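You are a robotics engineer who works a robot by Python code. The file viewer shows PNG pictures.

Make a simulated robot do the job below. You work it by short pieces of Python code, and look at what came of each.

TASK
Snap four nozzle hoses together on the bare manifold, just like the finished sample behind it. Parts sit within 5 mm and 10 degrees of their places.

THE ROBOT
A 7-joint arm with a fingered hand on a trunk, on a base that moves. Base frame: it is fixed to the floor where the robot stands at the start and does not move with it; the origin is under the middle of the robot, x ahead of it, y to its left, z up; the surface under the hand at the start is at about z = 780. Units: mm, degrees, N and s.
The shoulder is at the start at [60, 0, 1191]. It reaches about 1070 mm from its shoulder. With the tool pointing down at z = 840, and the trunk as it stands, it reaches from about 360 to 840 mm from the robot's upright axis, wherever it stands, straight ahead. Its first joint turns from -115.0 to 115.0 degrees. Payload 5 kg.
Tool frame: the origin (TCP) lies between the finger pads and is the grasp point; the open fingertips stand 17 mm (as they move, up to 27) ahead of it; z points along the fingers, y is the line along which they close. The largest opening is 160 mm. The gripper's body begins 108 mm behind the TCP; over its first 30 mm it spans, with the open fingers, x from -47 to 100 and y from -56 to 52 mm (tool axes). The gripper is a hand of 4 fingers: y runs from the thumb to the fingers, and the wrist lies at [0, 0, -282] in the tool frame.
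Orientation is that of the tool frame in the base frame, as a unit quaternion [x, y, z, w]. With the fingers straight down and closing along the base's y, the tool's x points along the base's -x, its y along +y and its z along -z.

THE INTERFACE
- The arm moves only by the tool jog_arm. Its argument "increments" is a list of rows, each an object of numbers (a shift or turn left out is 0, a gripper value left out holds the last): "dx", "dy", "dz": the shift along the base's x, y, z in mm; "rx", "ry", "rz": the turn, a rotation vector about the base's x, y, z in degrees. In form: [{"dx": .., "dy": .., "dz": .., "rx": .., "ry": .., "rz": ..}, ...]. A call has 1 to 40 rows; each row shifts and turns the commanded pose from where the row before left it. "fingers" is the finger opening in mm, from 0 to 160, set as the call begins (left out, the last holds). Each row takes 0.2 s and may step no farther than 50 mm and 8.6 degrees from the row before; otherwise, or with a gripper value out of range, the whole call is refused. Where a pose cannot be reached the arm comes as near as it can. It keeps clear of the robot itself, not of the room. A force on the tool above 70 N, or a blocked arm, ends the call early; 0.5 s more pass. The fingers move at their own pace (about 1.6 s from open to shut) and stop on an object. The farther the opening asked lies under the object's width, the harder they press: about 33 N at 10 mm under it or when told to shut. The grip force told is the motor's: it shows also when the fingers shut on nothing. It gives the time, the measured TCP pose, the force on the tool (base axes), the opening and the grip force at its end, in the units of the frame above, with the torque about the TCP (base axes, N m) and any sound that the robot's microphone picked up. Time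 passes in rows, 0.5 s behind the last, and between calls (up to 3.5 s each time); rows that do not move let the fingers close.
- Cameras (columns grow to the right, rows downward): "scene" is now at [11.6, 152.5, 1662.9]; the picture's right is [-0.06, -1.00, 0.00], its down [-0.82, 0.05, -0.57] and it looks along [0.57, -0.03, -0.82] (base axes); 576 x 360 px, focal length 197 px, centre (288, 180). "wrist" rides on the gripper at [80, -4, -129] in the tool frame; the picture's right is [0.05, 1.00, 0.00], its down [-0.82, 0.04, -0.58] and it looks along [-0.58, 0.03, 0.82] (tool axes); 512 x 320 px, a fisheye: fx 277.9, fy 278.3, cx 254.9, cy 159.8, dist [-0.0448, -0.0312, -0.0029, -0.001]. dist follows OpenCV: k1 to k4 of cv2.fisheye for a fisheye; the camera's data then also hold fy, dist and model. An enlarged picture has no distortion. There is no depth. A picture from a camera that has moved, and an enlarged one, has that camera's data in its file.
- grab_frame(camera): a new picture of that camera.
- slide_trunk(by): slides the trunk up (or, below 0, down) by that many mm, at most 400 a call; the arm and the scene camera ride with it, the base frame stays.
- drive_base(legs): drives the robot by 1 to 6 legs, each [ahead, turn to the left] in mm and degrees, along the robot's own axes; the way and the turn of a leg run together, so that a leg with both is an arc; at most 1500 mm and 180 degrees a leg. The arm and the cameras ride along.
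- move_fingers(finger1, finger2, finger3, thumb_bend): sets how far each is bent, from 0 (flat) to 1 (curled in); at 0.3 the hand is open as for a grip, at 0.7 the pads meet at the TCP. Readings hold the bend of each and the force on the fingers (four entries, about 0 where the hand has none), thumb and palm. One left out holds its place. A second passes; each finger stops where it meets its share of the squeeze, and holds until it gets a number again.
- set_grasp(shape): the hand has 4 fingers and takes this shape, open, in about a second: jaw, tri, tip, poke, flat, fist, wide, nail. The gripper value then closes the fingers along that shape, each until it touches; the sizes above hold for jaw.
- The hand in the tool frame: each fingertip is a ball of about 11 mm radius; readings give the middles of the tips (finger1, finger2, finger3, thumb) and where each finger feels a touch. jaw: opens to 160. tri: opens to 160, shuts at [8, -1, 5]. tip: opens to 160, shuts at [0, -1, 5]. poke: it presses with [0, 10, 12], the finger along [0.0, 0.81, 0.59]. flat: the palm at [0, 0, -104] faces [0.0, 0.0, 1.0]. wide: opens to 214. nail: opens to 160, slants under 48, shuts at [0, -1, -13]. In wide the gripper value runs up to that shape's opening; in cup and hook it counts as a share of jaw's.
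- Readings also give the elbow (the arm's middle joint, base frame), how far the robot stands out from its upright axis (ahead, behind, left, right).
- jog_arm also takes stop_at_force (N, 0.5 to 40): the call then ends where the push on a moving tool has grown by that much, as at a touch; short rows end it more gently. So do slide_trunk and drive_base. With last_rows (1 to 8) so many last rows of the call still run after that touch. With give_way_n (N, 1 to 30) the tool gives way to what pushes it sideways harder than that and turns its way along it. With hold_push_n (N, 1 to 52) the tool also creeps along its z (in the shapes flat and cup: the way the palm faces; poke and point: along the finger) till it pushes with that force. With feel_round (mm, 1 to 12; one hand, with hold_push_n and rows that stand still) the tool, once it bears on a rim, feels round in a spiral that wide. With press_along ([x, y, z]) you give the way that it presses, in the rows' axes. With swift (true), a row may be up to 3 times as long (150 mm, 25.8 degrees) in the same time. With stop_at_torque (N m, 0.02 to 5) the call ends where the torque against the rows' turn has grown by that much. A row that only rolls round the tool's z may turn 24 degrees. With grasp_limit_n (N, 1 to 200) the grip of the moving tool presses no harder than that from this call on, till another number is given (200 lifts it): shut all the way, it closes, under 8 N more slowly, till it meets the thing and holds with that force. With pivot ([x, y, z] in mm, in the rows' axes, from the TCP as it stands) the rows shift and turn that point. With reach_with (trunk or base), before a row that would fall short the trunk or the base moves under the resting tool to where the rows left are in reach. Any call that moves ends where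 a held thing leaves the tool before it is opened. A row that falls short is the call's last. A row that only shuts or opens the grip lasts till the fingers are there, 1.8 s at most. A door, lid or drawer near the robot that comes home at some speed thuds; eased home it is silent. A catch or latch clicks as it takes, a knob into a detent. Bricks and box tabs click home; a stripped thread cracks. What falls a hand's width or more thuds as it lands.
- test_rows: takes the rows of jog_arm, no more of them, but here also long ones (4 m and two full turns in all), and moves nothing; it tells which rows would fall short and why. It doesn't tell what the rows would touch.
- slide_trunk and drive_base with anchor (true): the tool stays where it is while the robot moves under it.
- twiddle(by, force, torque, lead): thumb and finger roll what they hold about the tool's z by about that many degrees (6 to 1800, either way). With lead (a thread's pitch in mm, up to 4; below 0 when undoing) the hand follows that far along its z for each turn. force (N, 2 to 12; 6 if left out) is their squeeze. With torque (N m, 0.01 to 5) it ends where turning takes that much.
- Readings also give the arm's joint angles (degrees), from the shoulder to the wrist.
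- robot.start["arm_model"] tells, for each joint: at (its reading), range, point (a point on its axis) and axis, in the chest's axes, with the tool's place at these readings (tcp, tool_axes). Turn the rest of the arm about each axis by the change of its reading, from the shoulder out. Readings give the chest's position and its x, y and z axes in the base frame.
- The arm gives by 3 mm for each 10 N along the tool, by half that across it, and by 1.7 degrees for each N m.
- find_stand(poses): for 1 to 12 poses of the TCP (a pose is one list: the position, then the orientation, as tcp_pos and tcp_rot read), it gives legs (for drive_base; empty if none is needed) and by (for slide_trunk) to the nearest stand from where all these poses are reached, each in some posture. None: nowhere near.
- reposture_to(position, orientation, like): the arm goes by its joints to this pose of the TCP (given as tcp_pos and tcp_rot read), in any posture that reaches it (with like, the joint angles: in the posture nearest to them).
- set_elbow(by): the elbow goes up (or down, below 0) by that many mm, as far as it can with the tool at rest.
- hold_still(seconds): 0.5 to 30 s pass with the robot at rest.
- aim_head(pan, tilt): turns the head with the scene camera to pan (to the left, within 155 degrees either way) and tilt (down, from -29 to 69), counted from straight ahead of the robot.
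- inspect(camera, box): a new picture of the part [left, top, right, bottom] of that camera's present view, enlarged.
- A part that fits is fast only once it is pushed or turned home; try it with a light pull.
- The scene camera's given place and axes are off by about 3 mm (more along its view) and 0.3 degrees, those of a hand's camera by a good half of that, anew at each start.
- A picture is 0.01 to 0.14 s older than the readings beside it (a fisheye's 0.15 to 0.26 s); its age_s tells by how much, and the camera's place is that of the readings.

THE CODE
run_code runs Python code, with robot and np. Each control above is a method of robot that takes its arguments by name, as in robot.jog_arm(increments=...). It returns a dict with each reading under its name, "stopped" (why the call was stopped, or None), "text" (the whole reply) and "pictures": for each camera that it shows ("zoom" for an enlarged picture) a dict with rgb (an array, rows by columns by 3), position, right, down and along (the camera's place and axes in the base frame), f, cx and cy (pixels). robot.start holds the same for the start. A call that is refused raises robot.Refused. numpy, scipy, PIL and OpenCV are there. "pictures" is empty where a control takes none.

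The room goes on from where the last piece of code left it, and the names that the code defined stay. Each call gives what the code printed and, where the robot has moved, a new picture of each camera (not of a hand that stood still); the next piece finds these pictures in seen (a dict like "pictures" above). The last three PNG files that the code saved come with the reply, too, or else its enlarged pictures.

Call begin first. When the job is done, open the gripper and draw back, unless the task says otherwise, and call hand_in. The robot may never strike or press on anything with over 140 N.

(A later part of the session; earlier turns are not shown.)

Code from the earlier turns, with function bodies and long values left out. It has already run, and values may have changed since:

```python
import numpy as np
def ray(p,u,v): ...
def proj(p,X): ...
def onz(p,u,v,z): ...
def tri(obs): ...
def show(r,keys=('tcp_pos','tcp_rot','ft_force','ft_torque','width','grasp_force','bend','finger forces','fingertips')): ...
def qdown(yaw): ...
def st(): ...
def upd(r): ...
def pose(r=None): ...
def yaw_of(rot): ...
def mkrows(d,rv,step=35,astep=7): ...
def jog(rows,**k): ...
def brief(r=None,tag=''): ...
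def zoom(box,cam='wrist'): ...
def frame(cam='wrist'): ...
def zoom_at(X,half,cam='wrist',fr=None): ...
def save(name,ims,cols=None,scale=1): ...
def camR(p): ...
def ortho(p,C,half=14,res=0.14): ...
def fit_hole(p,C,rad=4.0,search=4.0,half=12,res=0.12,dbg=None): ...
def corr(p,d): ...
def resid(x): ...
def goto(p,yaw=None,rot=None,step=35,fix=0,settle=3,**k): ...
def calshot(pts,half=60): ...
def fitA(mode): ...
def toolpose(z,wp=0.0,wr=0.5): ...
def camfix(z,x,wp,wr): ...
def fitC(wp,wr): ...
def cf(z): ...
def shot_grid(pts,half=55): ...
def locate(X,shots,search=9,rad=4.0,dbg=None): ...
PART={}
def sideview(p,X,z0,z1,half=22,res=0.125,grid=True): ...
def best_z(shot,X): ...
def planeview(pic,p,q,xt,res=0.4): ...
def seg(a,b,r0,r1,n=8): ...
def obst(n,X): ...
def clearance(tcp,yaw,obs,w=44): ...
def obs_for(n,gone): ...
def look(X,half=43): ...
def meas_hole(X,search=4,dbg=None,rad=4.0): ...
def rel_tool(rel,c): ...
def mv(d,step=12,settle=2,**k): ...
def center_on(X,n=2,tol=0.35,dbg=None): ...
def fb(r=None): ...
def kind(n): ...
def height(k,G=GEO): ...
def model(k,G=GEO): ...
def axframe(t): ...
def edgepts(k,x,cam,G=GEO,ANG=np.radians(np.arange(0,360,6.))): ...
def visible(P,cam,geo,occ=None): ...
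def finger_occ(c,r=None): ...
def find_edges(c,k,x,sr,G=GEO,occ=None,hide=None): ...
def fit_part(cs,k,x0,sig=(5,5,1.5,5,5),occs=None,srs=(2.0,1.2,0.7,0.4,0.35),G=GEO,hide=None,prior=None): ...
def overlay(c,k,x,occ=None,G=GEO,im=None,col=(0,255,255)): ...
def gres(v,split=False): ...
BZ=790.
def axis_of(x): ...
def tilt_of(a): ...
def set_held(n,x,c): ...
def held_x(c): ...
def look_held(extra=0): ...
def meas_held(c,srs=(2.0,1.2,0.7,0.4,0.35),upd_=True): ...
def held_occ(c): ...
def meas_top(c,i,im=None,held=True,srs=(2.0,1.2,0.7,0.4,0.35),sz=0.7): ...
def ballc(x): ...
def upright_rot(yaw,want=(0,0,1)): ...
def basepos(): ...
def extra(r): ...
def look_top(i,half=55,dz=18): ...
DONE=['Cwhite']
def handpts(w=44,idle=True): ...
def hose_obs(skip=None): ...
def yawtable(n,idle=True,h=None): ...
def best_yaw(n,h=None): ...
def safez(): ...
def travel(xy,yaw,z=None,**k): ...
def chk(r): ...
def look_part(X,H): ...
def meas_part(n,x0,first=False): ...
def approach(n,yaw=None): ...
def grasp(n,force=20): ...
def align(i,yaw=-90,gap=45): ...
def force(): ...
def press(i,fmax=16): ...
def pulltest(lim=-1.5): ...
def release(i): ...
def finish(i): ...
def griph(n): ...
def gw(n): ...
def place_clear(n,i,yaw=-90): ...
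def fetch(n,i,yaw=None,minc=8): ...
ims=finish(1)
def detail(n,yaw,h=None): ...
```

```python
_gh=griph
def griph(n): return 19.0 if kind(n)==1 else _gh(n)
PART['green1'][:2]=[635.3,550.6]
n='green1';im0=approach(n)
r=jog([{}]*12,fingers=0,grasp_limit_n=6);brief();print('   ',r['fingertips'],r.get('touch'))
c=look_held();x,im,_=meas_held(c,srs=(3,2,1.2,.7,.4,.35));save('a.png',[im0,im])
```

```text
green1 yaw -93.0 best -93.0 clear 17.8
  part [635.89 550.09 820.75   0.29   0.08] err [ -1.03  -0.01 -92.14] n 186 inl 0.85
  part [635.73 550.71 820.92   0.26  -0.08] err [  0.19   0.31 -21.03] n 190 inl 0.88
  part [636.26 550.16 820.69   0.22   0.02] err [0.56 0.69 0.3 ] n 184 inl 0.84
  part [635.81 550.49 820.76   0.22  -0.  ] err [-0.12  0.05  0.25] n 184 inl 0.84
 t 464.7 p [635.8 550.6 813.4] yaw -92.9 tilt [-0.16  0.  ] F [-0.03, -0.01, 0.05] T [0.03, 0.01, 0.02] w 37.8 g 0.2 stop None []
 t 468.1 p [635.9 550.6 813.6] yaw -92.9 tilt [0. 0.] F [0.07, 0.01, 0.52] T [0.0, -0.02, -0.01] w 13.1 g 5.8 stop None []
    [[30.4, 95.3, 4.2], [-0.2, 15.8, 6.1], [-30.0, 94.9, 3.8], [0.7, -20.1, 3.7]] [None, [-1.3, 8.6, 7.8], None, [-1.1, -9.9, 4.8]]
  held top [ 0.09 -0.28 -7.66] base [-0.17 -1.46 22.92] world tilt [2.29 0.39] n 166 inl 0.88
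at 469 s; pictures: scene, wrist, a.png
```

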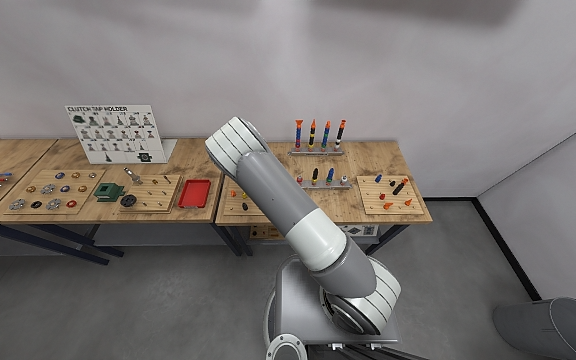

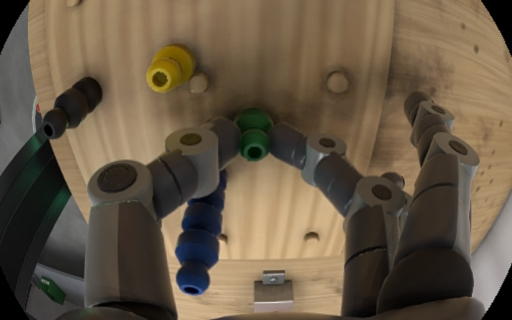

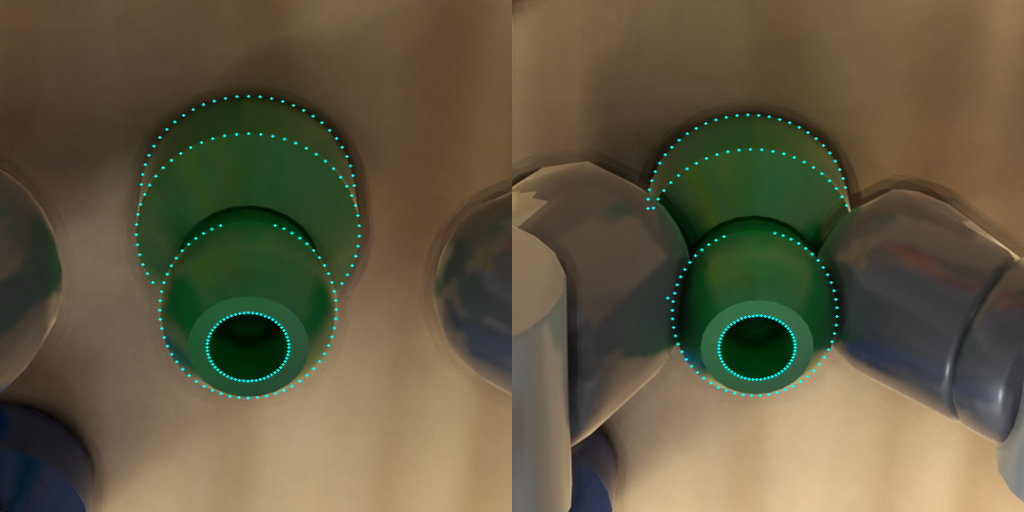

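```python
chk(mv([0,0,10],step=2.5,settle=0,stop_at_force=10));chk(mv([0,0,115],step=20))
r=jog([{}]*6,fingers=0,grasp_limit_n=20);brief();print('   ',r['fingertips'],r.get('touch'))
c=look_held();x,im2,_=meas_held(c)
print(place_clear(n,2))
im3=align(2);save('a.png',[im2,im3])
```

```text
t 472.9 p [635.5 550.6 939.8] yaw -92.9 tilt [-0.16  0.  ] F [-0.14, -0.15, -0.23] T [0.0, 0.03, 0.02] w 13.0 g 20.1 stop None []
    [[30.3, 94.6, 3.8], [-1.0, 14.5, 6.3], [-30.1, 94.9, 4.1], [0.1, -18.1, 2.7]] [None, [-1.2, 8.1, 6.1], None, [-0.5, -9.9, 3.7]]
  held top [-0.07  0.67 -7.93] base [-0.38 -1.63 22.59] world tilt [4.48 0.4 ] n 150 inl 0.88
(np.float64(55.4042876279869), 'hose1')
  held top [-0.16  0.88 -7.85] base [-0.39 -1.55 22.66] world tilt [ 0.7  -0.02] n 150 inl 0.90
  top 2 [658.23 163.22 934.69   0.23   0.18] n 296 inl 0.91 sd [0.04 0.18 0.45 0.06 0.09]
  base-ball [-0.35  0.04 50.67] tilt [ 0.7  -0.02]
  elbow [338.9, 271.2, 1514.1] [-20.4, 28.6, -32.7, 108.5, 8.8, 52.8, -38.3]
at 479 s; pictures: scene, wrist, a.png
```

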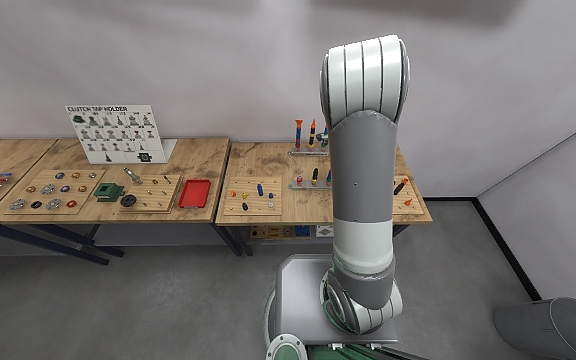

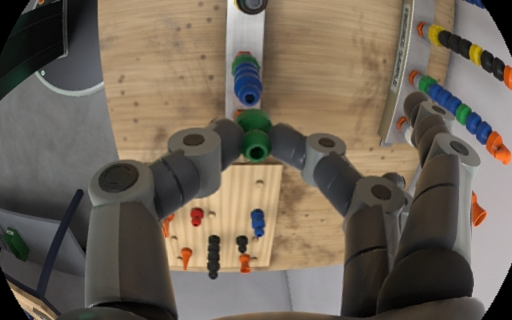

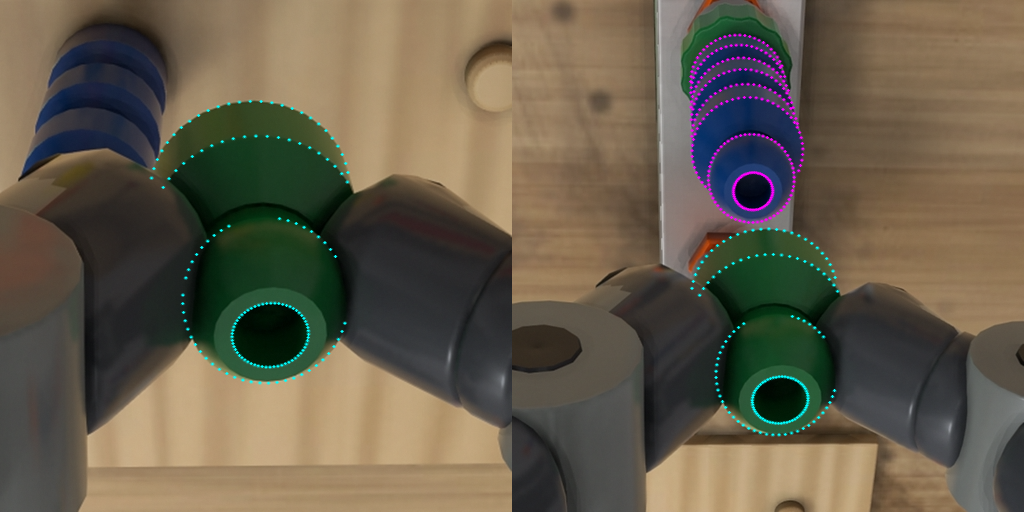

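```python
ims=finish(2);save('a.png',ims)
```

```text
at [ 0.85 -0.76 -1.93] [ 0.25 -0.07 -0.39] None None
   0 [ 0.95  1.24 -4.23] [-0.6   0.3  -0.65] [-0.01, -0.01, 0.03] 12.9 None snap
  pull [-0.15 -0.17 -2.05] rose [0.  0.  0.1] None
 t 489.6 p [659.6 164.7 946.4] yaw -89.8 tilt [4.29 0.41] F [-0.13, 0.05, 0.37] T [0.02, 0.0, -0.01] w 39.1 g 0.1 stop None []
  top 2 [659.34 164.67 954.51   0.15   0.4 ] n 183 inl 0.92 sd [0.05 0.23 0.35 0.16 0.24]
  top 2 [658.72 162.96 955.66   0.15   0.33] n 187 inl 0.94 sd [0.05 0.21 0.45 0.15 0.2 ]
  TOP 2 [659.03 163.82 954.79   0.15   0.37]
at 493 s; pictures: scene, wrist, a.png
```

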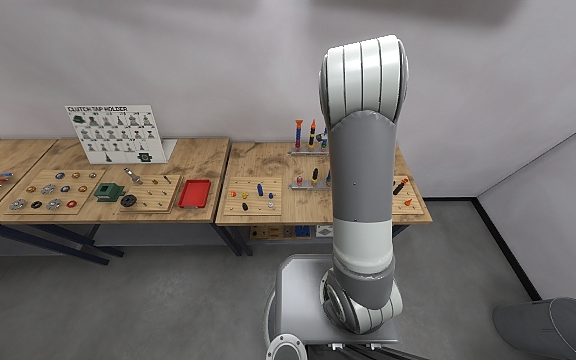

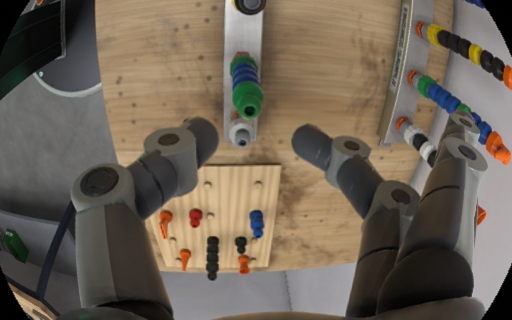

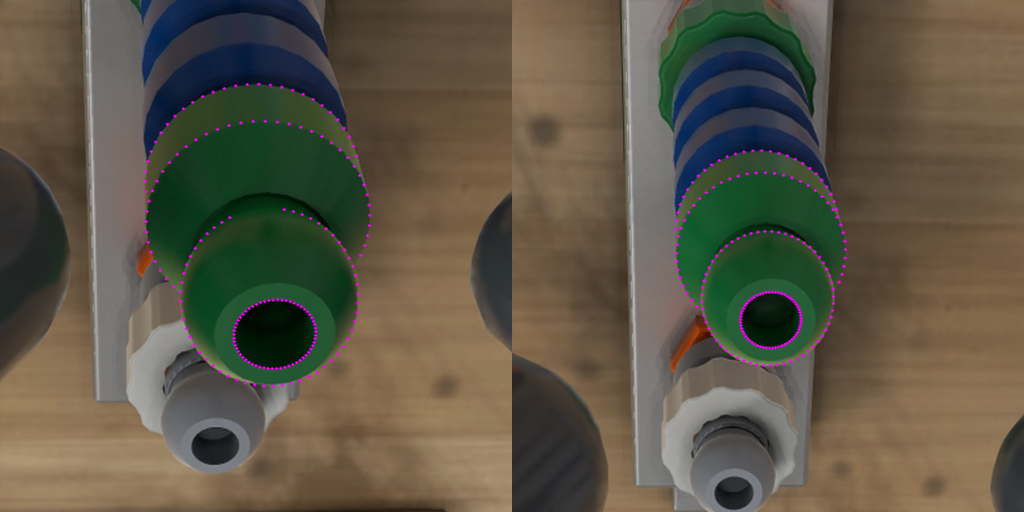

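```python
n='blk1';print(place_clear(n,3));im0=approach(n);save('a.png',[im0])
```

```text
(np.float64(39.01363591778693), 'hose2')
blk1 yaw -135.0 best -135.0 clear 10.4
  part [ 666.81 -180.39  820.84    0.22   -0.08] err [ -0.25   0.39 -90.08] n 187 inl 0.93
  part [ 667.56 -179.66  820.7    -0.     -0.  ] err [ -1.64   1.24 -24.03] n 15 inl 1.00
Traceback (most recent call last):
  File "code43", line 2, in <module>
    n='blk1';print(place_clear(n,3));im0=approach(n);save('a.png',[im0])
                                         ~~~~~~~~^^^
  File "code30", line 56, in approach
    x,e,c,im=meas_part(n,x)
             ~~~~~~~~~^^^^^
  File "code30", line 47, in meas_part
    if inf['inl']<0.55 or inf['n']<50: save('a.png',[overlay(c,k,x,occ)]);raise RuntimeError('poor fit')
                                                                          ^^^^^^^^^^^^^^^^^^^^^^^^^^^^^^
RuntimeError: poor fit
at 503 s; pictures: scene, wrist, a.png
```

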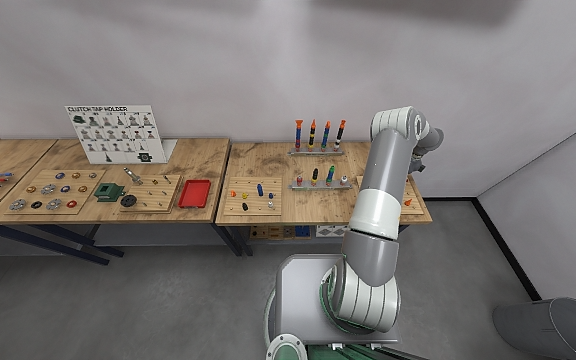

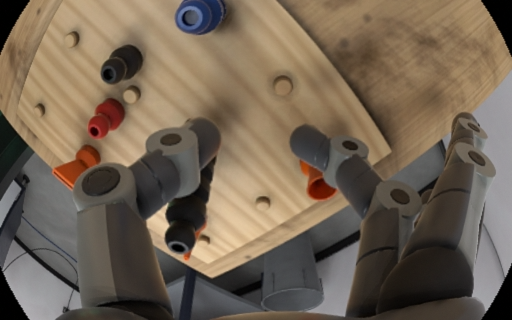

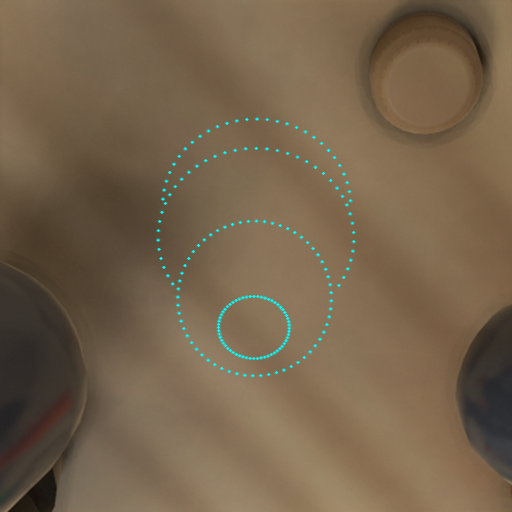

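```python
print(st()['text'])
fr=frame();fr['tcp']=pose();fr=cf(fr)
print(onz(fr,111,74,820.7),onz(fr,97,129,820.7),PART['red1'])
chk(mv([0,0,120],step=15,stop_at_force=4))
chk(goto((640,-130,960),yaw=-90))
guess=onz(fr,111,74,820.7);PART['blk1']=guess
sh=shot_grid([PART[m] for m in('blk1','red1','blk4','blue2','flare','cone','flat')])
ims=[]
for m in('blk1','red1','blk4','blue2','flare','cone','flat'):
    c=best_z(sh,PART[m]-[0,0,15]);x,inf=fit_part(c,kind(m),np.r_[PART[m],0,0],sig=(3,3,0.5,2,2),srs=(4,3,2,1.2,.7,.4,.35));print(m,PART[m],x,inf['n'],round(inf['inl'],2));ims.append(overlay(c,kind(m),x))
save('a.png',ims,cols=4,scale=0.75)
```

```text
clock: 502.9
tcp_pos: [669.3, -180.6, 837.9]
tcp_rot: [0.924, 0.384, -0.001, 0.0]
ft_force: [-0.7, 0.0, 0.1]
mean force: [0.11, -0.39, -0.18]
ft_torque: [0.01, 0.01, -0.03]
width: 37.3
grasp_force: 0.1
shape: tip
bend: [0.02, 0.61, 0.02, 0.6]
finger forces: [0.0, 0.0, 0.1, 0.1, 0.1, 0.1]
fingertips: [[30.6, 125.0, -15.3], [0.2, 28.4, 6.6], [-29.7, 124.0, -15.5], [0.7, -32.6, 3.8]]
joint angles: [15.5, 65.5, -36.6, 73.6, 24.6, 63.7, -32.2]
elbow: [477.0, 97.5, 1322.9]
trunk travel left (down, up): [-800.0, 190.0]
robot x, y, heading: [70.5, 214.2, 0.6]
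stands out: [723.0, 302.0, 345.0, 527.0]
chest position: [70.8, 214.8, 1192.7]
chest axes: [[1.0, 0.0061, -0.0001], [-0.0061, 1.0, 0.0001], [0.0001, -0.0001, 1.0]]
head pan, tilt: [-0.1, 54.9]
[631.31 -92.56 820.7 ] [ 590.58 -106.41  820.7 ] [ 587.12 -105.63  820.7 ]
blk1 [631.31 -92.56 820.7 ] [629.4  -91.74 821.25   0.19   0.08] 185 0.77
red1 [ 587.12 -105.63  820.7 ] [ 587.25 -106.32  820.93    0.28    0.1 ] 187 0.89
blk4 [ 613.79 -180.43  880.7 ] [ 614.19 -180.72  880.51    0.27    0.12] 323 0.91
blue2 [ 692.15 -108.74  840.7 ] [ 692.47 -109.16  840.9     0.19    0.15] 236 0.93
flare [ 675. -244.  825.] [ 675.25 -243.58  825.01    0.97   -0.05] 121 0.81
cone [ 555.  -224.5  840. ] [ 553.37 -224.12  840.06   -3.94   -2.06] 32 0.69
flat [ 533. -111.  832.] [ 532.91 -112.68  832.06    1.03   -0.14] 66 0.92
at 511 s; pictures: scene, wrist, a.png
```

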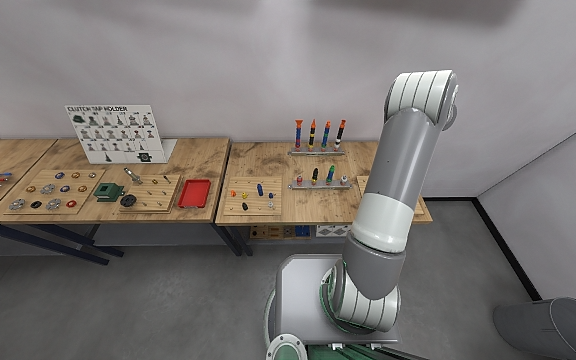

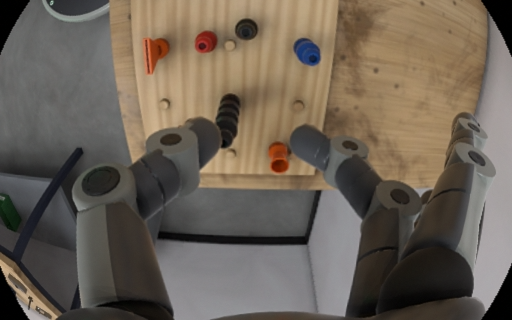

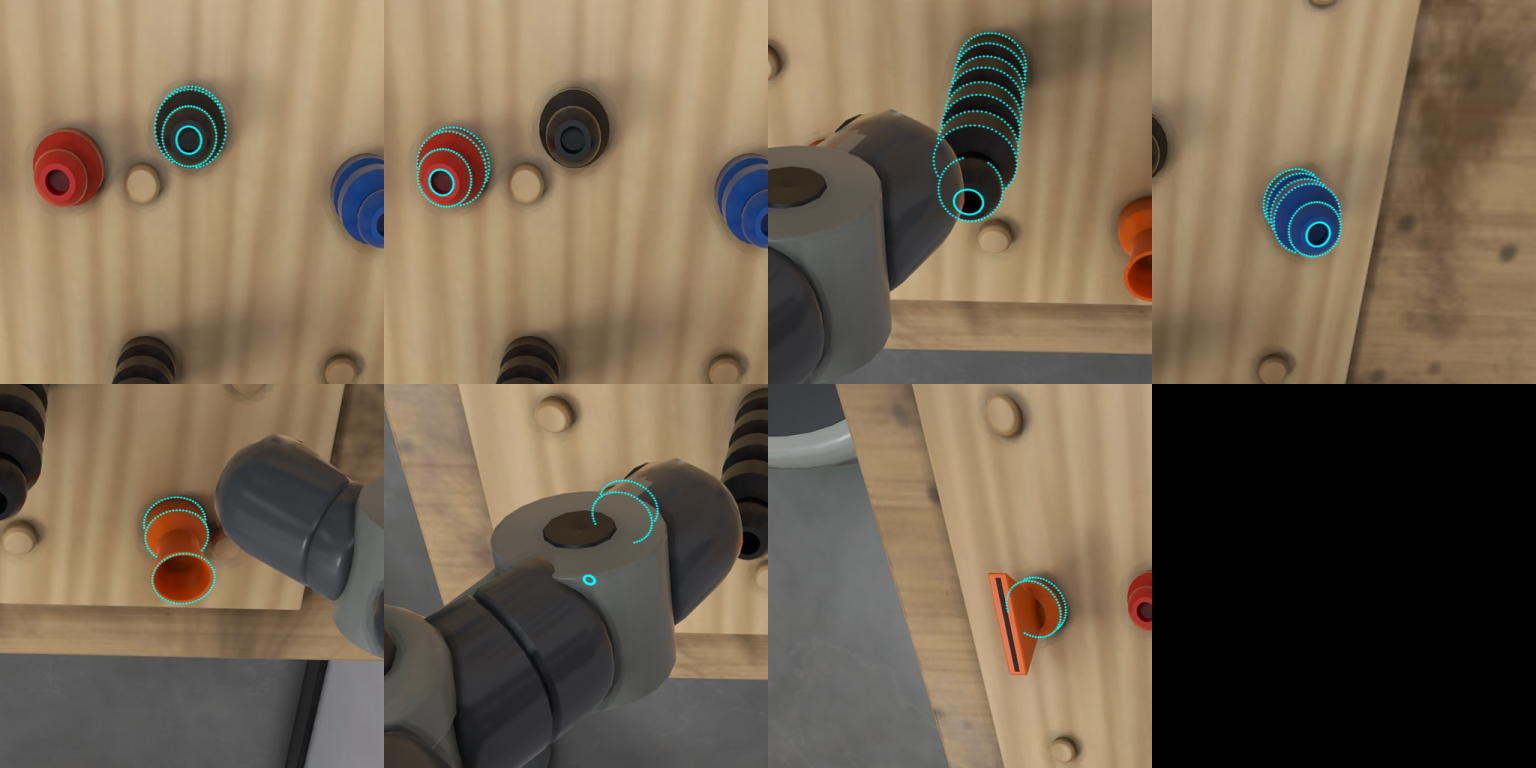

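```python
PART['blk1']=np.array([629.4,-91.7,820.7]);PART['flare'][:2]=[675.2,-243.6];PART['flat'][:2]=[532.9,-112.5]
n='blk1';y,cl=best_yaw(n);print(y,detail(n,y));assert cl>9
im0=approach(n);save('a.png',[im0])
```

```text
24.0 [(24.8, 'blk4'), (26.2, 'blue2'), (28.0, 'red1'), (28.5, 'manifold')]
blk1 yaw 24.0 best 24.0 clear 24.8
  part [628.93 -92.31 820.88  -0.05   0.14] err [  0.3   -1.14 -91.  ] n 187 inl 0.83
  part [628.83 -91.16 820.74  -0.27   0.  ] err [ -0.61   0.57 -20.85] n 190 inl 0.91
  part [628.29 -91.42 820.66  -0.28  -0.05] err [ 0.16 -0.39 -0.44] n 181 inl 0.89
 t 525.0 p [628.5 -91.1 814.1] yaw 24.1 tilt [-0.32  0.4 ] F [0.05, -0.1, -0.41] T [0.03, 0.02, 0.01] w 37.3 g 0.0 stop None []
at 525 s; pictures: scene, wrist, a.png
```

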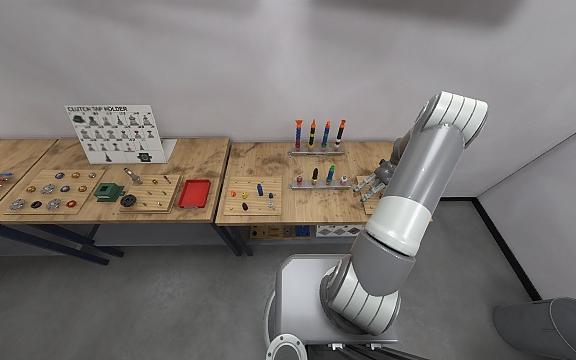

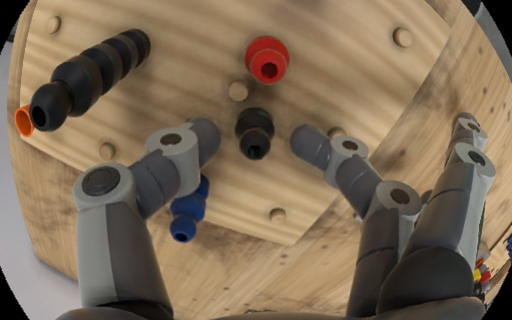

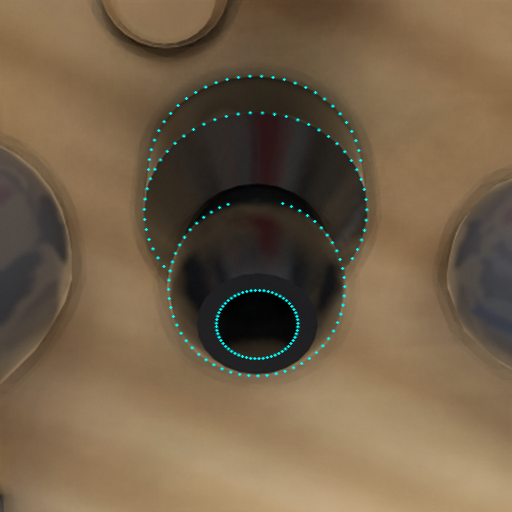

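```python
im1,im2=grasp(n);im3=align(3);save('a.png',[im1,im2,im3])
```

```text
t 528.6 p [628.5 -91.1 814.2] yaw 24.1 tilt [-0.32  0.4 ] F [-0.01, 0.05, 0.22] T [-0.01, -0.02, 0.0] w 13.1 g 5.7 stop None []
    [[29.7, 94.8, 3.6], [0.4, 14.4, 6.1], [-30.2, 94.8, 4.9], [-0.5, -20.3, 3.9]] [None, [-0.4, 6.8, 6.2], None, [-1.1, -10.3, 3.5]]
  held top [ 0.21 -0.4  -7.39] base [-0.12 -2.04 23.18] world tilt [-1.56  2.18] n 156 inl 0.91
 t 533.3 p [629.5 -90.2 936. ] yaw 24.0 tilt [-0.3   0.29] F [0.19, 0.21, -0.13] T [0.02, 0.01, 0.01] w 12.3 g 20.3 stop None []
    [[29.7, 94.8, 3.6], [-0.7, 13.7, 5.7], [-30.0, 94.4, 3.0], [0.1, -18.5, 2.8]] [None, [0.4, 7.5, 6.4], None, [-0.3, -10.1, 2.9]]
  held top [ 0.02 -0.19 -7.78] base [-0.31 -2.27 22.76] world tilt [-1.91  3.01] n 145 inl 0.88
  held top [-0.15 -0.34 -7.15] base [-0.45 -2.26 23.4 ] world tilt [-0.4  -0.11] n 156 inl 0.85
  top 3 [659.94  88.36 875.4    0.22   0.13] n 133 inl 0.77 sd [0.05 0.22 0.55 0.24 0.15]
  base-ball [-0.69 -0.24 50.54] tilt [-0.4  -0.11]
  held top [-0.15 -0.34 -7.15] base [-0.45 -2.26 23.4 ] world tilt [-0.36 -0.19] n 156 inl 0.86
  top 3 [660.    87.43 875.2    0.24   0.2 ] n 134 inl 0.81 sd [0.05 0.22 0.54 0.24 0.15]
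  base-ball [ 0.57 -0.34 50.16] tilt [-0.37 -0.12]
  held top [-0.15 -0.34 -7.15] base [-0.45 -2.26 23.4 ] world tilt [-0.4  -0.24] n 155 inl 0.86
  top 3 [658.59  88.07 875.32   0.18   0.16] n 133 inl 0.80 sd [0.05 0.22 0.54 0.24 0.15]
  base-ball [-0.46 -0.3  50.08] tilt [-0.42 -0.12]
  held top [-0.15 -0.34 -7.15] base [-0.45 -2.26 23.4 ] world tilt [-0.38 -0.22] n 155 inl 0.86
  top 3 [659.94  88.13 874.6    0.17   0.36] n 130 inl 0.84 sd [0.05 0.22 0.53 0.24 0.15]
  base-ball [-0.31  0.28 48.66] tilt [-0.41 -0.12]
  elbow [376.8, 210.7, 1490.3] [-2.3, 34.2, -21.0, 107.0, 9.8, 45.1, -42.9]
at 545 s; pictures: scene, wrist, a.png
```

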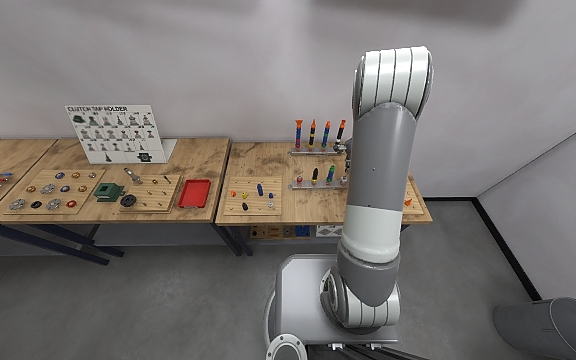

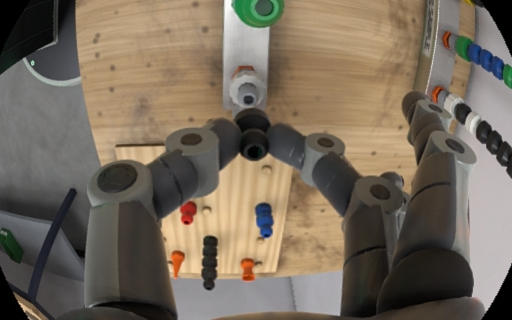

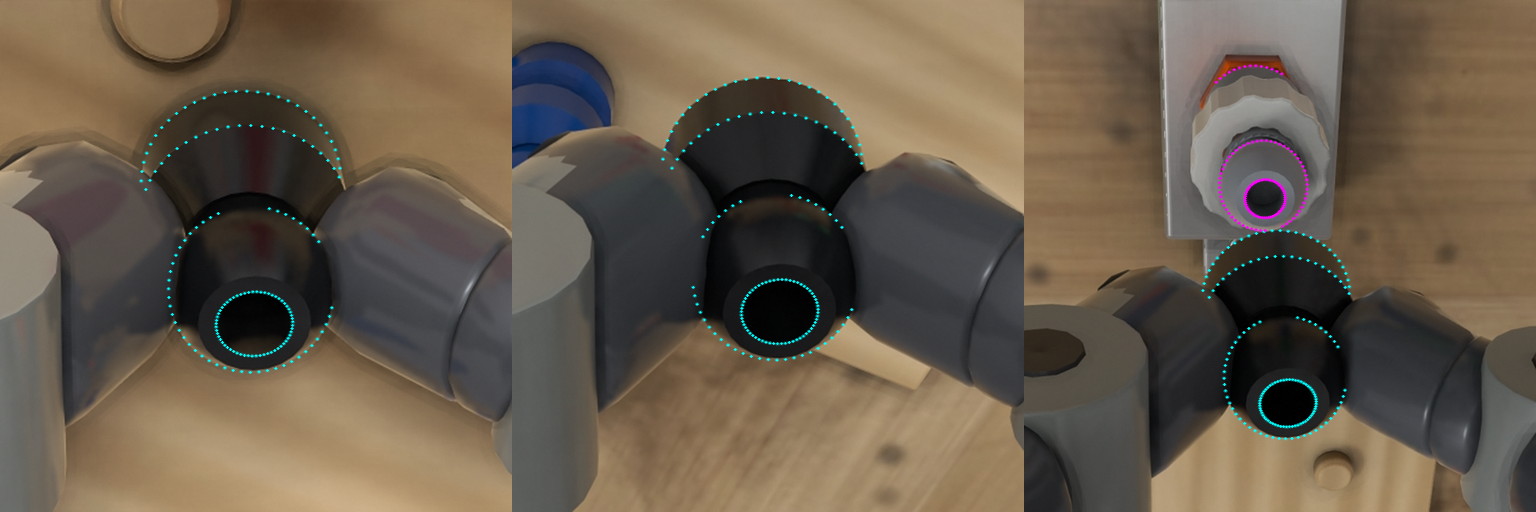

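```python
ims=finish(3);save('b.png',ims)
PART['white1'][:2]=[540.2,457.2]
fetch('white1',3)
```

```text
at [-1.31  0.08 -1.14] [ 0.14 -0.11 -0.3 ] None None
   0 [-0.21  1.48 -1.94] [ 0.5   0.24 -0.25] [0.03, 0.03, 0.01] 11.9 None None
   1 [-0.01  0.08 -3.94] [-0.27  0.06  0.12] [-0.01, 0.02, 0.01] 11.9 None None
   2 [-0.11  0.08 -3.94] [ 0.01  0.34 -0.09] [0.03, -0.01, 0.02] 11.9 None None
   3 [-0.01 -0.12 -4.34] [0.12 0.25 1.33] [0.02, 0.02, -0.03] 12.3 None None
   4 [-0.01 -0.12 -4.74] [-0.06  0.11  2.44] [0.0, 0.01, -0.01] 12.2 None None
   5 [-0.01 -0.02 -4.34] [-0.36  0.82  7.06] [0.03, -0.08, 0.06] 12.7 None snap
  pull [-0.01 -0.15 -1.63] rose [-0.6  0.   0.7] None
 t 562.8 p [660.3  88.2 887.4] yaw -90.2 tilt [3.97 0.72] F [0.08, -0.05, 0.08] T [-0.01, 0.02, 0.03] w 40.3 g 0.1 stop None []
  top 3 [659.53  87.91 894.51   0.19   0.35] n 184 inl 0.89 sd [0.05 0.23 0.35 0.17 0.24]
  top 3 [659.26  89.1  894.67   0.18   0.3 ] n 178 inl 0.93 sd [0.05 0.21 0.46 0.15 0.22]
  TOP 3 [659.4   88.51 894.43   0.19   0.33]
white1 (-165.0, 24.27975109335337) (np.float64(54.39409680520613), 'hose2')
white1 yaw -165.0 best -165.0 clear 24.3
  part [540.18 456.35 821.03   0.15  -0.15] err [ -1.11  -0.2  -93.4 ] n 185 inl 0.84
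  part [541.43 455.87 821.03   0.3   -0.11] err [  0.99  -0.19 -20.9 ] n 189 inl 0.94
  part [540.84 455.38 820.86   0.37  -0.05] err [ 0.44 -0.37 -0.31] n 184 inl 0.98
  part [540.72 455.17 820.96   0.31  -0.07] err [ 0.34 -0.56 -0.21] n 184 inl 0.97
  part [540.77 455.49 820.76   0.39  -0.1 ] err [0.51 0.34 0.35] n 186 inl 0.96
 t 582.3 p [539.9 455.4 813.3] yaw -165.2 tilt [0.34 0.04] F [0.13, 0.04, -0.18] T [-0.03, 0.02, 0.0] w 38.7 g 0.0 stop None []
 t 586.1 p [539.9 455.4 813.3] yaw -165.2 tilt [0.34 0.04] F [0.01, -0.04, 0.01] T [0.0, 0.01, 0.02] w 14.2 g 6.5 stop None []
    [[29.9, 94.9, 4.3], [-0.6, 18.8, 6.2], [-30.2, 95.7, 4.4], [1.0, -17.4, 3.4]] [None, [-0.4, 9.7, 4.7], None, [-0.6, -7.7, 2.6]]
  held top [ 0.8   2.12 -8.08] base [ 0.31  1.02 22.5 ] world tilt [ 1.07 -1.8 ] n 166 inl 0.94
 t 590.9 p [540.7 455.7 935.9] yaw -165.2 tilt [0.34 0.04] F [0.0, 0.17, -0.31] T [-0.03, 0.02, 0.0] w 14.1 g 20.0 stop None []
    [[29.9, 94.9, 4.3], [0.2, 16.9, 5.0], [-30.2, 95.7, 4.4], [-0.2, -16.4, 3.4]] [None, [-0.3, 9.7, 5.3], None, [0.1, -6.4, 3.2]]
  held top [ 0.73  2.82 -8.7 ] base [ 0.24  1.   21.85] world tilt [ 1.43 -3.03] n 149 inl 0.97
  held top [ 0.86  2.95 -8.82] base [ 0.43  1.16 21.73] world tilt [ 0.09 -0.16] n 148 inl 0.94
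  top 3 [659.18  88.15 894.96   0.18   0.16] n 178 inl 0.88 sd [0.05 0.2  0.5  0.16 0.22]
  base-ball [-1.09  0.42 51.66] tilt [ 0.09 -0.16]
  held top [ 0.86  2.95 -8.82] base [ 0.43  1.16 21.73] world tilt [-0.76 -0.06] n 153 inl 0.92
  top 3 [659.17  88.21 894.99   0.17   0.21] n 178 inl 0.87 sd [0.05 0.2  0.5  0.16 0.22]
  base-ball [-1.09  0.36 51.63] tilt [ 0.13 -0.12]
  held top [ 0.86  2.95 -8.82] base [ 0.43  1.16 21.73] world tilt [-0.75 -0.04] n 150 inl 0.93
  top 3 [660.83  88.12 894.94   0.19   0.19] n 183 inl 0.85 sd [0.05 0.2  0.5  0.16 0.22]
  base-ball [-0.04  0.44 51.54] tilt [ 0.1  -0.12]
  elbow [368.3, 212.8, 1498.3] [-2.9, 32.5, -22.1, 106.4, 7.7, 48.9, -43.6]
at 600 s; pictures: scene, wrist, b.png, a.png
```

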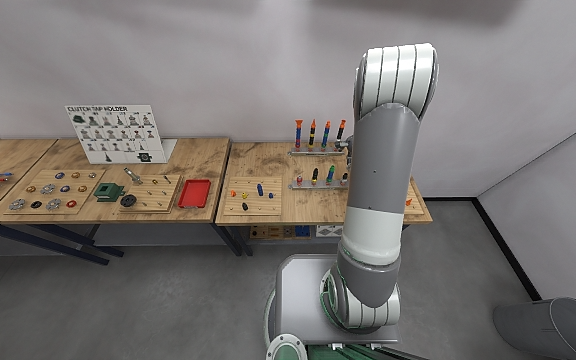

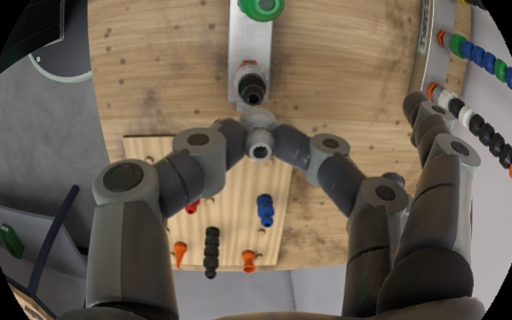

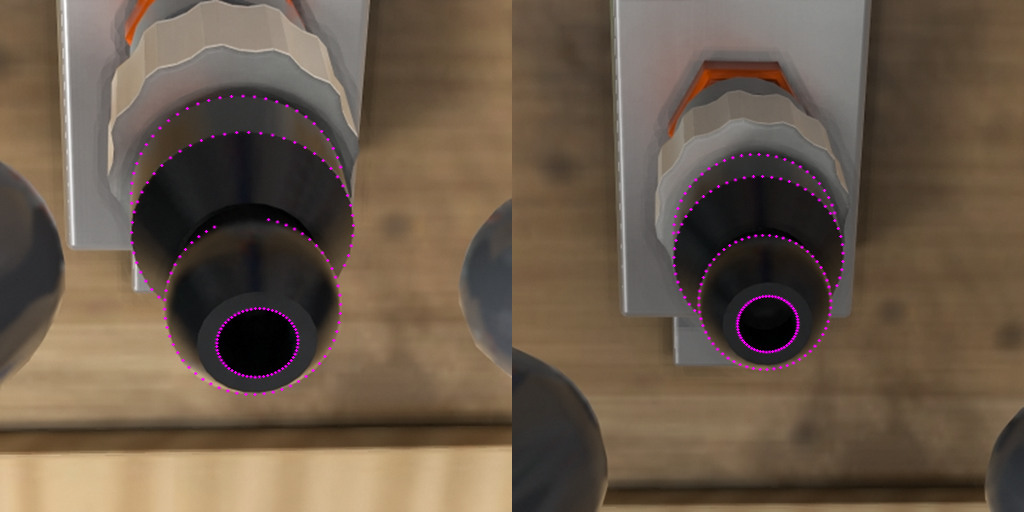

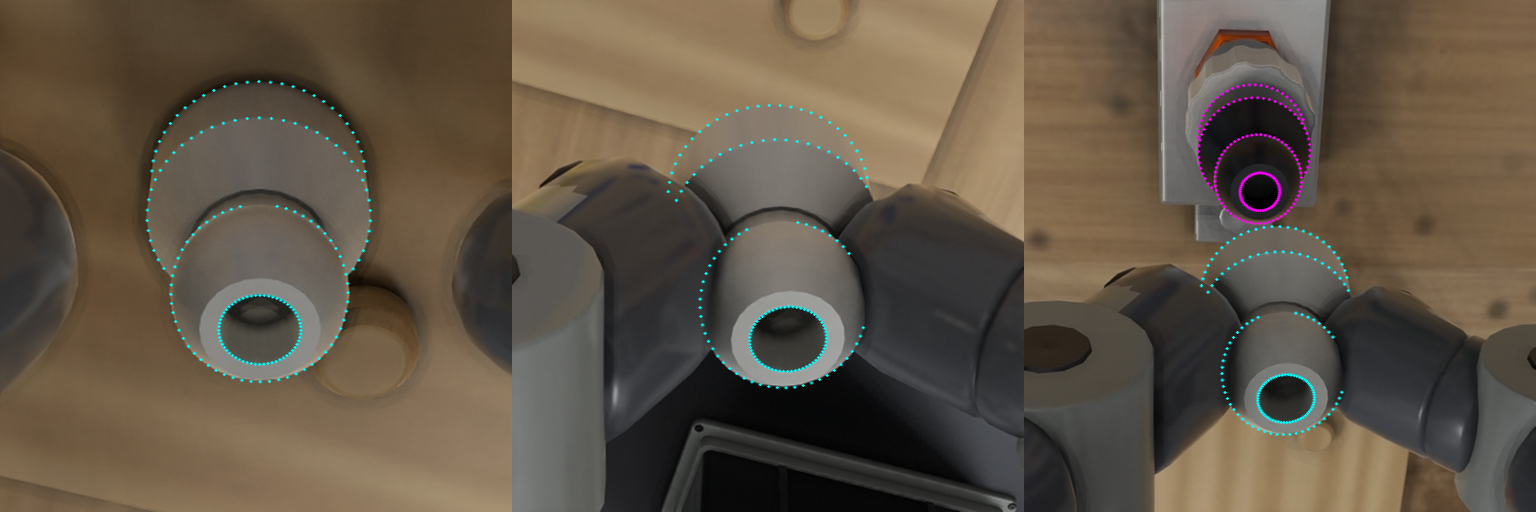

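```python
ims=finish(3);save('b.png',ims)
PART['blue1'][:2]=[591.4,457.6];PART['yel1'][:2]=[589.5,591.7]
for n in('blue1','yel1','red1','blk4','blue2','blk2'):
    y,cl=best_yaw(n);print(n,y,detail(n,y))
```

```text
at [-1.34 -0.56 -3.26] [-0.23  0.04 -0.35] None None
   0 [-0.74 -1.06 -3.06] [-0.25  0.3  -0.14] [-0.02, 0.0, 0.0] 12.7 None None
   1 [-0.94 -0.76 -3.06] [-0.49  0.61  3.04] [0.02, 0.06, 0.01] 12.7 None snap
  pull [-0.5   0.13 -2.08] rose [0.  0.1 0.3] None
 t 612.8 p [657.8  86.8 907.1] yaw -89.8 tilt [3.24 0.98] F [0.06, 0.11, 0.16] T [-0.02, 0.02, 0.0] w 40.1 g 0.0 stop None []
  top 3 [660.01  87.71 915.66   0.14   0.47] n 187 inl 0.99 sd [0.05 0.21 0.33 0.16 0.23]
  top 3 [658.74  88.29 916.02   0.11   0.38] n 186 inl 0.98 sd [0.05 0.2  0.43 0.15 0.2 ]
  TOP 3 [659.37  88.   915.37   0.13   0.43]
blue1 -90.0 [(32.1, 'blue4'), (63.7, 'manifold'), (86.3, 'hose0'), (97.3, 'blk2')]
yel1 -114.0 [(16.9, 'blk2'), (19.7, 'blue4'), (30.1, 'bent'), (74.2, 'blue1')]
red1 -24.0 [(22.8, 'flat'), (27.0, 'blk4'), (34.5, 'manifold'), (43.3, 'cone')]
blk4 -90.0 [(16.9, 'flare'), (18.8, 'blue2'), (20.8, 'cone'), (46.8, 'flat')]
blue2 -90.0 [(42.4, 'red1'), (46.5, 'blk4'), (79.4, 'flat'), (81.6, 'hose3')]
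blk2 -183.0 [(22.8, 'blue1'), (28.9, 'blue4'), (44.2, 'bent'), (44.2, 'yel1')]
at 617 s; pictures: scene, wrist, b.png
```

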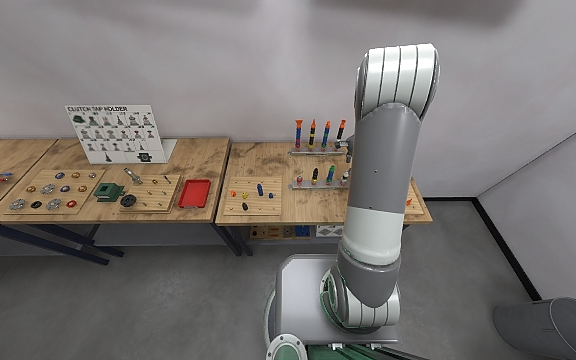

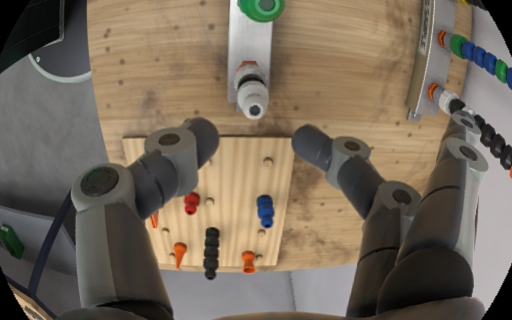

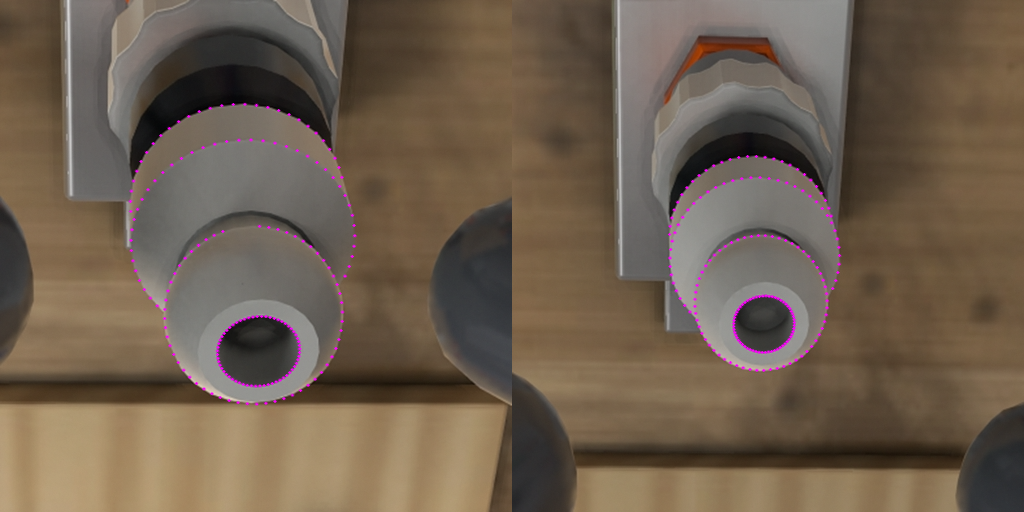

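```python
for y in(-84,-78,-72):print(y,detail('blue1',y))
y=-78 if detail('blue1',-78)[0][0]>15 else -86
fetch('blue1',0,yaw=y)
```

```text
-84 [(29.1, 'blue4'), (73.0, 'manifold'), (93.4, 'blk2'), (93.7, 'hose0')]
-78 [(24.1, 'blue4'), (82.3, 'manifold'), (90.3, 'blk2'), (94.9, 'yel1')]
-72 [(18.6, 'blue4'), (86.2, 'yel1'), (88.3, 'blk2'), (91.2, 'manifold')]
blue1 (-90.0, 32.10853447001333) (np.float64(53.02739690882039), 'hose1')
blue1 yaw -78 best -90.0 clear 32.1
  part [590.61 456.92 820.85   0.21   0.1 ] err [  0.14   0.45 -91.14] n 189 inl 0.87
  part [591.08 458.55 820.81   0.13   0.16] err [  0.72  -0.09 -21.93] n 187 inl 0.90
  part [590.35 457.45 820.6    0.1    0.26] err [-0.56 -0.45 -0.24] n 186 inl 0.85
  part [590.36 457.53 820.64   0.11   0.21] err [-0.05 -0.05  0.1 ] n 186 inl 0.85
 t 630.8 p [590.2 457.5 813.5] yaw -78.1 tilt [-0.31 -0.19] F [-0.44, 0.3, 0.27] T [0.0, 0.0, 0.03] w 38.1 g 0.0 stop None []
 t 634.6 p [590.2 457.5 813.5] yaw -78.1 tilt [-0.31 -0.19] F [0.01, 0.03, 0.06] T [-0.02, 0.03, 0.0] w 14.5 g 6.3 stop None []
    [[29.8, 99.2, 2.5], [0.2, 16.6, 6.3], [-30.1, 99.5, 3.2], [0.3, -20.4, 3.7]] [None, [0.1, 7.6, 4.8], None, [-0.2, -9.4, 3.2]]
  held top [-0.15  0.07 -7.63] base [-0.31 -0.84 22.96] world tilt [1.91 0.86] n 164 inl 0.87
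 t 639.2 p [591.8 457.5 934.2] yaw -78.1 tilt [-0.31 -0.19] F [0.0, 0.07, -0.17] T [-0.01, 0.0, 0.0] w 12.7 g 19.9 stop None []
    [[30.6, 96.3, 4.0], [1.5, 14.7, 5.1], [-29.6, 95.9, 3.8], [0.1, -17.6, 3.1]] [None, [0.2, 8.7, 4.9], None, [-0.4, -9.4, 3.0]]
  held top [-0.14  1.02 -8.19] base [-0.26 -1.38 22.33] world tilt [4.66 1.38] n 141 inl 0.89
  held top [-0.12  0.95 -8.11] base [-0.27 -1.39 22.4 ] world tilt [-0.03 -0.17] n 143 inl 0.90
  top 0 [656.41 313.37 875.71   0.09   0.27] n 130 inl 0.95 sd [0.05 0.21 0.51 0.24 0.15]
  base-ball [-0.08 -0.15 51.74] tilt [-0.03 -0.17]
  elbow [350.3, 309.2, 1497.2] [-25.8, 32.4, -18.8, 109.5, 5.4, 42.1, -13.3]
at 645 s; pictures: scene, wrist, a.png
```

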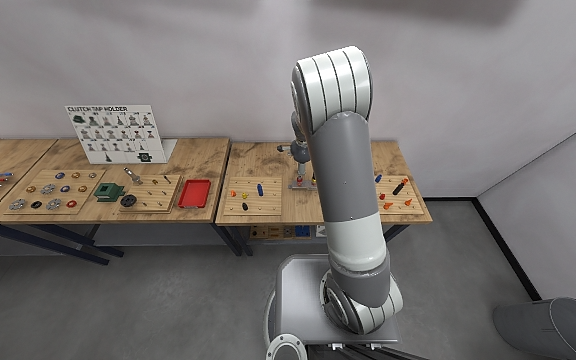

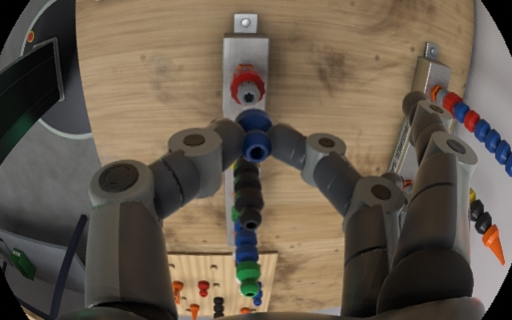

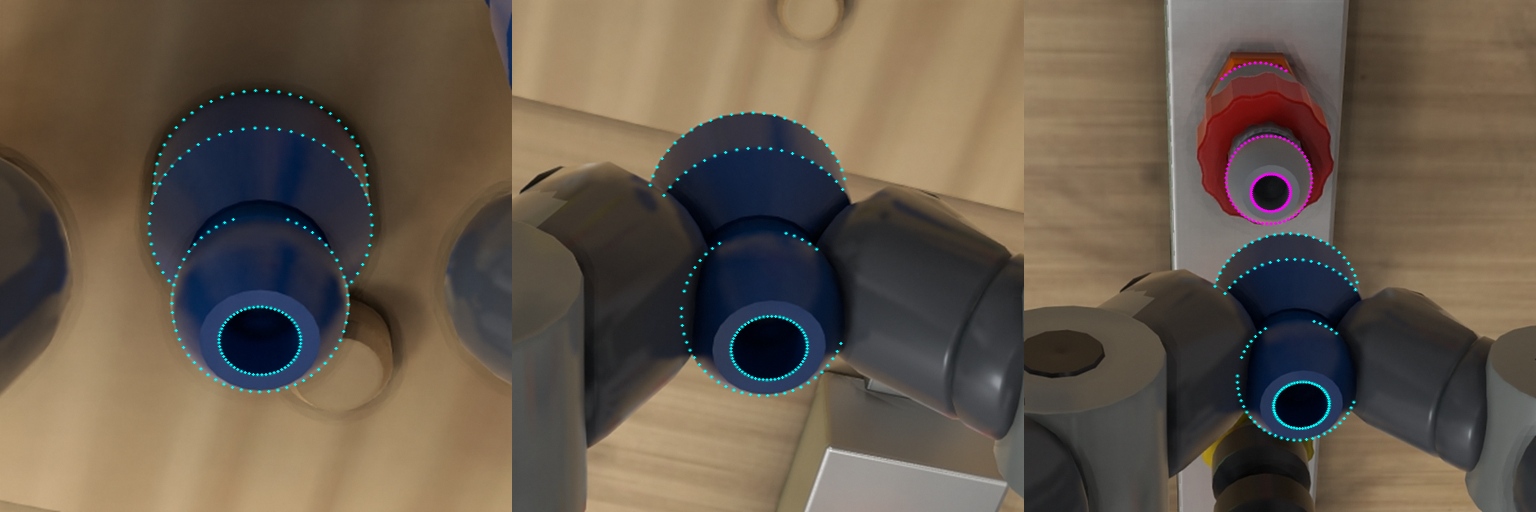

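```python
ims=finish(0);save('b.png',ims)
fetch('red1',0)
```

```text
at [-0.08 -1.55 -3.16] [-0.47  0.61  0.02] None None
   0 [ 0.02 -1.05 -4.26] [-0.25  0.01 -0.05] [0.01, 0.03, -0.01] 12.6 None None
   1 [-0.08 -1.05 -4.26] [-0.54  0.03 -0.02] [0.01, -0.03, -0.01] 12.6 None None
   2 [ 1.32 -0.45 -5.66] [-0.25  0.05  0.71] [0.02, -0.01, -0.02] 12.6 None None
   3 [ 1.12 -0.15 -5.16] [-0.5   0.33  4.05] [-0.04, 0.09, 0.01] 12.6 None snap
  pull [-0.02  0.35 -2.03] rose [-1.1  0.6  0.7] None
 t 660.6 p [656.4 312.9 887.8] yaw -89.9 tilt [4.37 0.49] F [-0.22, 0.13, -0.31] T [0.02, -0.01, 0.03] w 40.6 g 0.0 stop None []
  top 0 [656.3  313.56 895.65   0.13   0.32] n 183 inl 0.91 sd [0.05 0.23 0.35 0.16 0.23]
  top 0 [657.06 313.26 895.71   0.13   0.28] n 188 inl 0.97 sd [0.05 0.19 0.41 0.15 0.19]
  TOP 0 [656.68 313.41 895.52   0.13   0.3 ]
red1 (-24.0, 22.845071107307184) (np.float64(54.064645253201235), 'hose1')
red1 yaw -24.0 best -24.0 clear 22.8
  part [ 585.71 -105.67  820.97    0.04    0.15] err [  0.06  -0.5  -92.99] n 190 inl 0.82
  part [ 587.79 -105.63  820.98   -0.13    0.19] err [ -0.25   0.48 -20.16] n 190 inl 0.97
  part [ 586.57 -104.84  821.     -0.1     0.15] err [-0.6   0.84 -0.89] n 184 inl 0.93
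  part [ 586.87 -106.17  821.12   -0.      0.15] err [ 0.49 -0.13 -1.13] n 185 inl 0.92
  part [ 586.88 -106.18  821.1    -0.      0.14] err [ 0.5  -0.15 -1.15] n 185 inl 0.92
 t 680.2 p [ 586.4 -106.4  815.3] yaw -24.0 tilt [0.14 0.09] F [0.01, -0.18, 0.26] T [0.02, 0.03, 0.01] w 39.0 g 0.0 stop None []
 t 684.0 p [ 586.4 -106.4  815.3] yaw -24.0 tilt [0.14 0.09] F [-0.03, 0.01, 0.02] T [-0.02, 0.01, -0.01] w 14.0 g 6.2 stop None []
    [[29.1, 95.4, 4.0], [-0.3, 17.0, 5.8], [-30.0, 94.8, 3.6], [0.1, -18.0, 4.1]] [None, [0.7, 8.8, 4.1], None, [-1.1, -6.9, 1.5]]
  held top [-0.05  1.81 -7.35] base [-0.26  0.61 23.23] world tilt [0.44 2.13] n 155 inl 0.90
 t 688.7 p [ 587.4 -105.5  935.1] yaw -24.0 tilt [0.14 0.09] F [0.11, 0.16, -0.17] T [0.01, -0.03, -0.01] w 13.2 g 20.3 stop None []
    [[30.5, 94.4, 3.8], [-0.1, 17.7, 4.7], [-29.9, 95.5, 4.9], [0.0, -15.4, 2.9]] [None, [0.3, 9.4, 4.2], None, [-0.7, -7.2, 1.5]]
  held top [-0.09  2.18 -7.85] base [-0.34  0.57 22.72] world tilt [0.6  2.88] n 145 inl 0.90
  held top [-0.32  2.31 -7.72] base [-0.51  0.59 22.84] world tilt [-0.04  0.24] n 144 inl 0.92
  top 0 [657.05 314.01 896.09   0.19   0.03] n 190 inl 0.89 sd [0.05 0.2  0.47 0.15 0.19]
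  base-ball [ 0.75  0.82 52.43] tilt [-0.04  0.24]
  held top [-0.32  2.31 -7.72] base [-0.51  0.59 22.84] world tilt [-0.17  0.29] n 144 inl 0.90
  top 0 [656.74 313.8  895.08   0.16   0.28] n 189 inl 0.95 sd [0.05 0.2  0.47 0.15 0.19]
  base-ball [ 0.06 -0.41 50.86] tilt [0.02 0.28]
  elbow [340.6, 313.8, 1503.6] [-27.9, 31.1, -21.2, 108.3, 3.9, 46.8, -14.2]
at 697 s; pictures: scene, wrist, b.png, a.png
```

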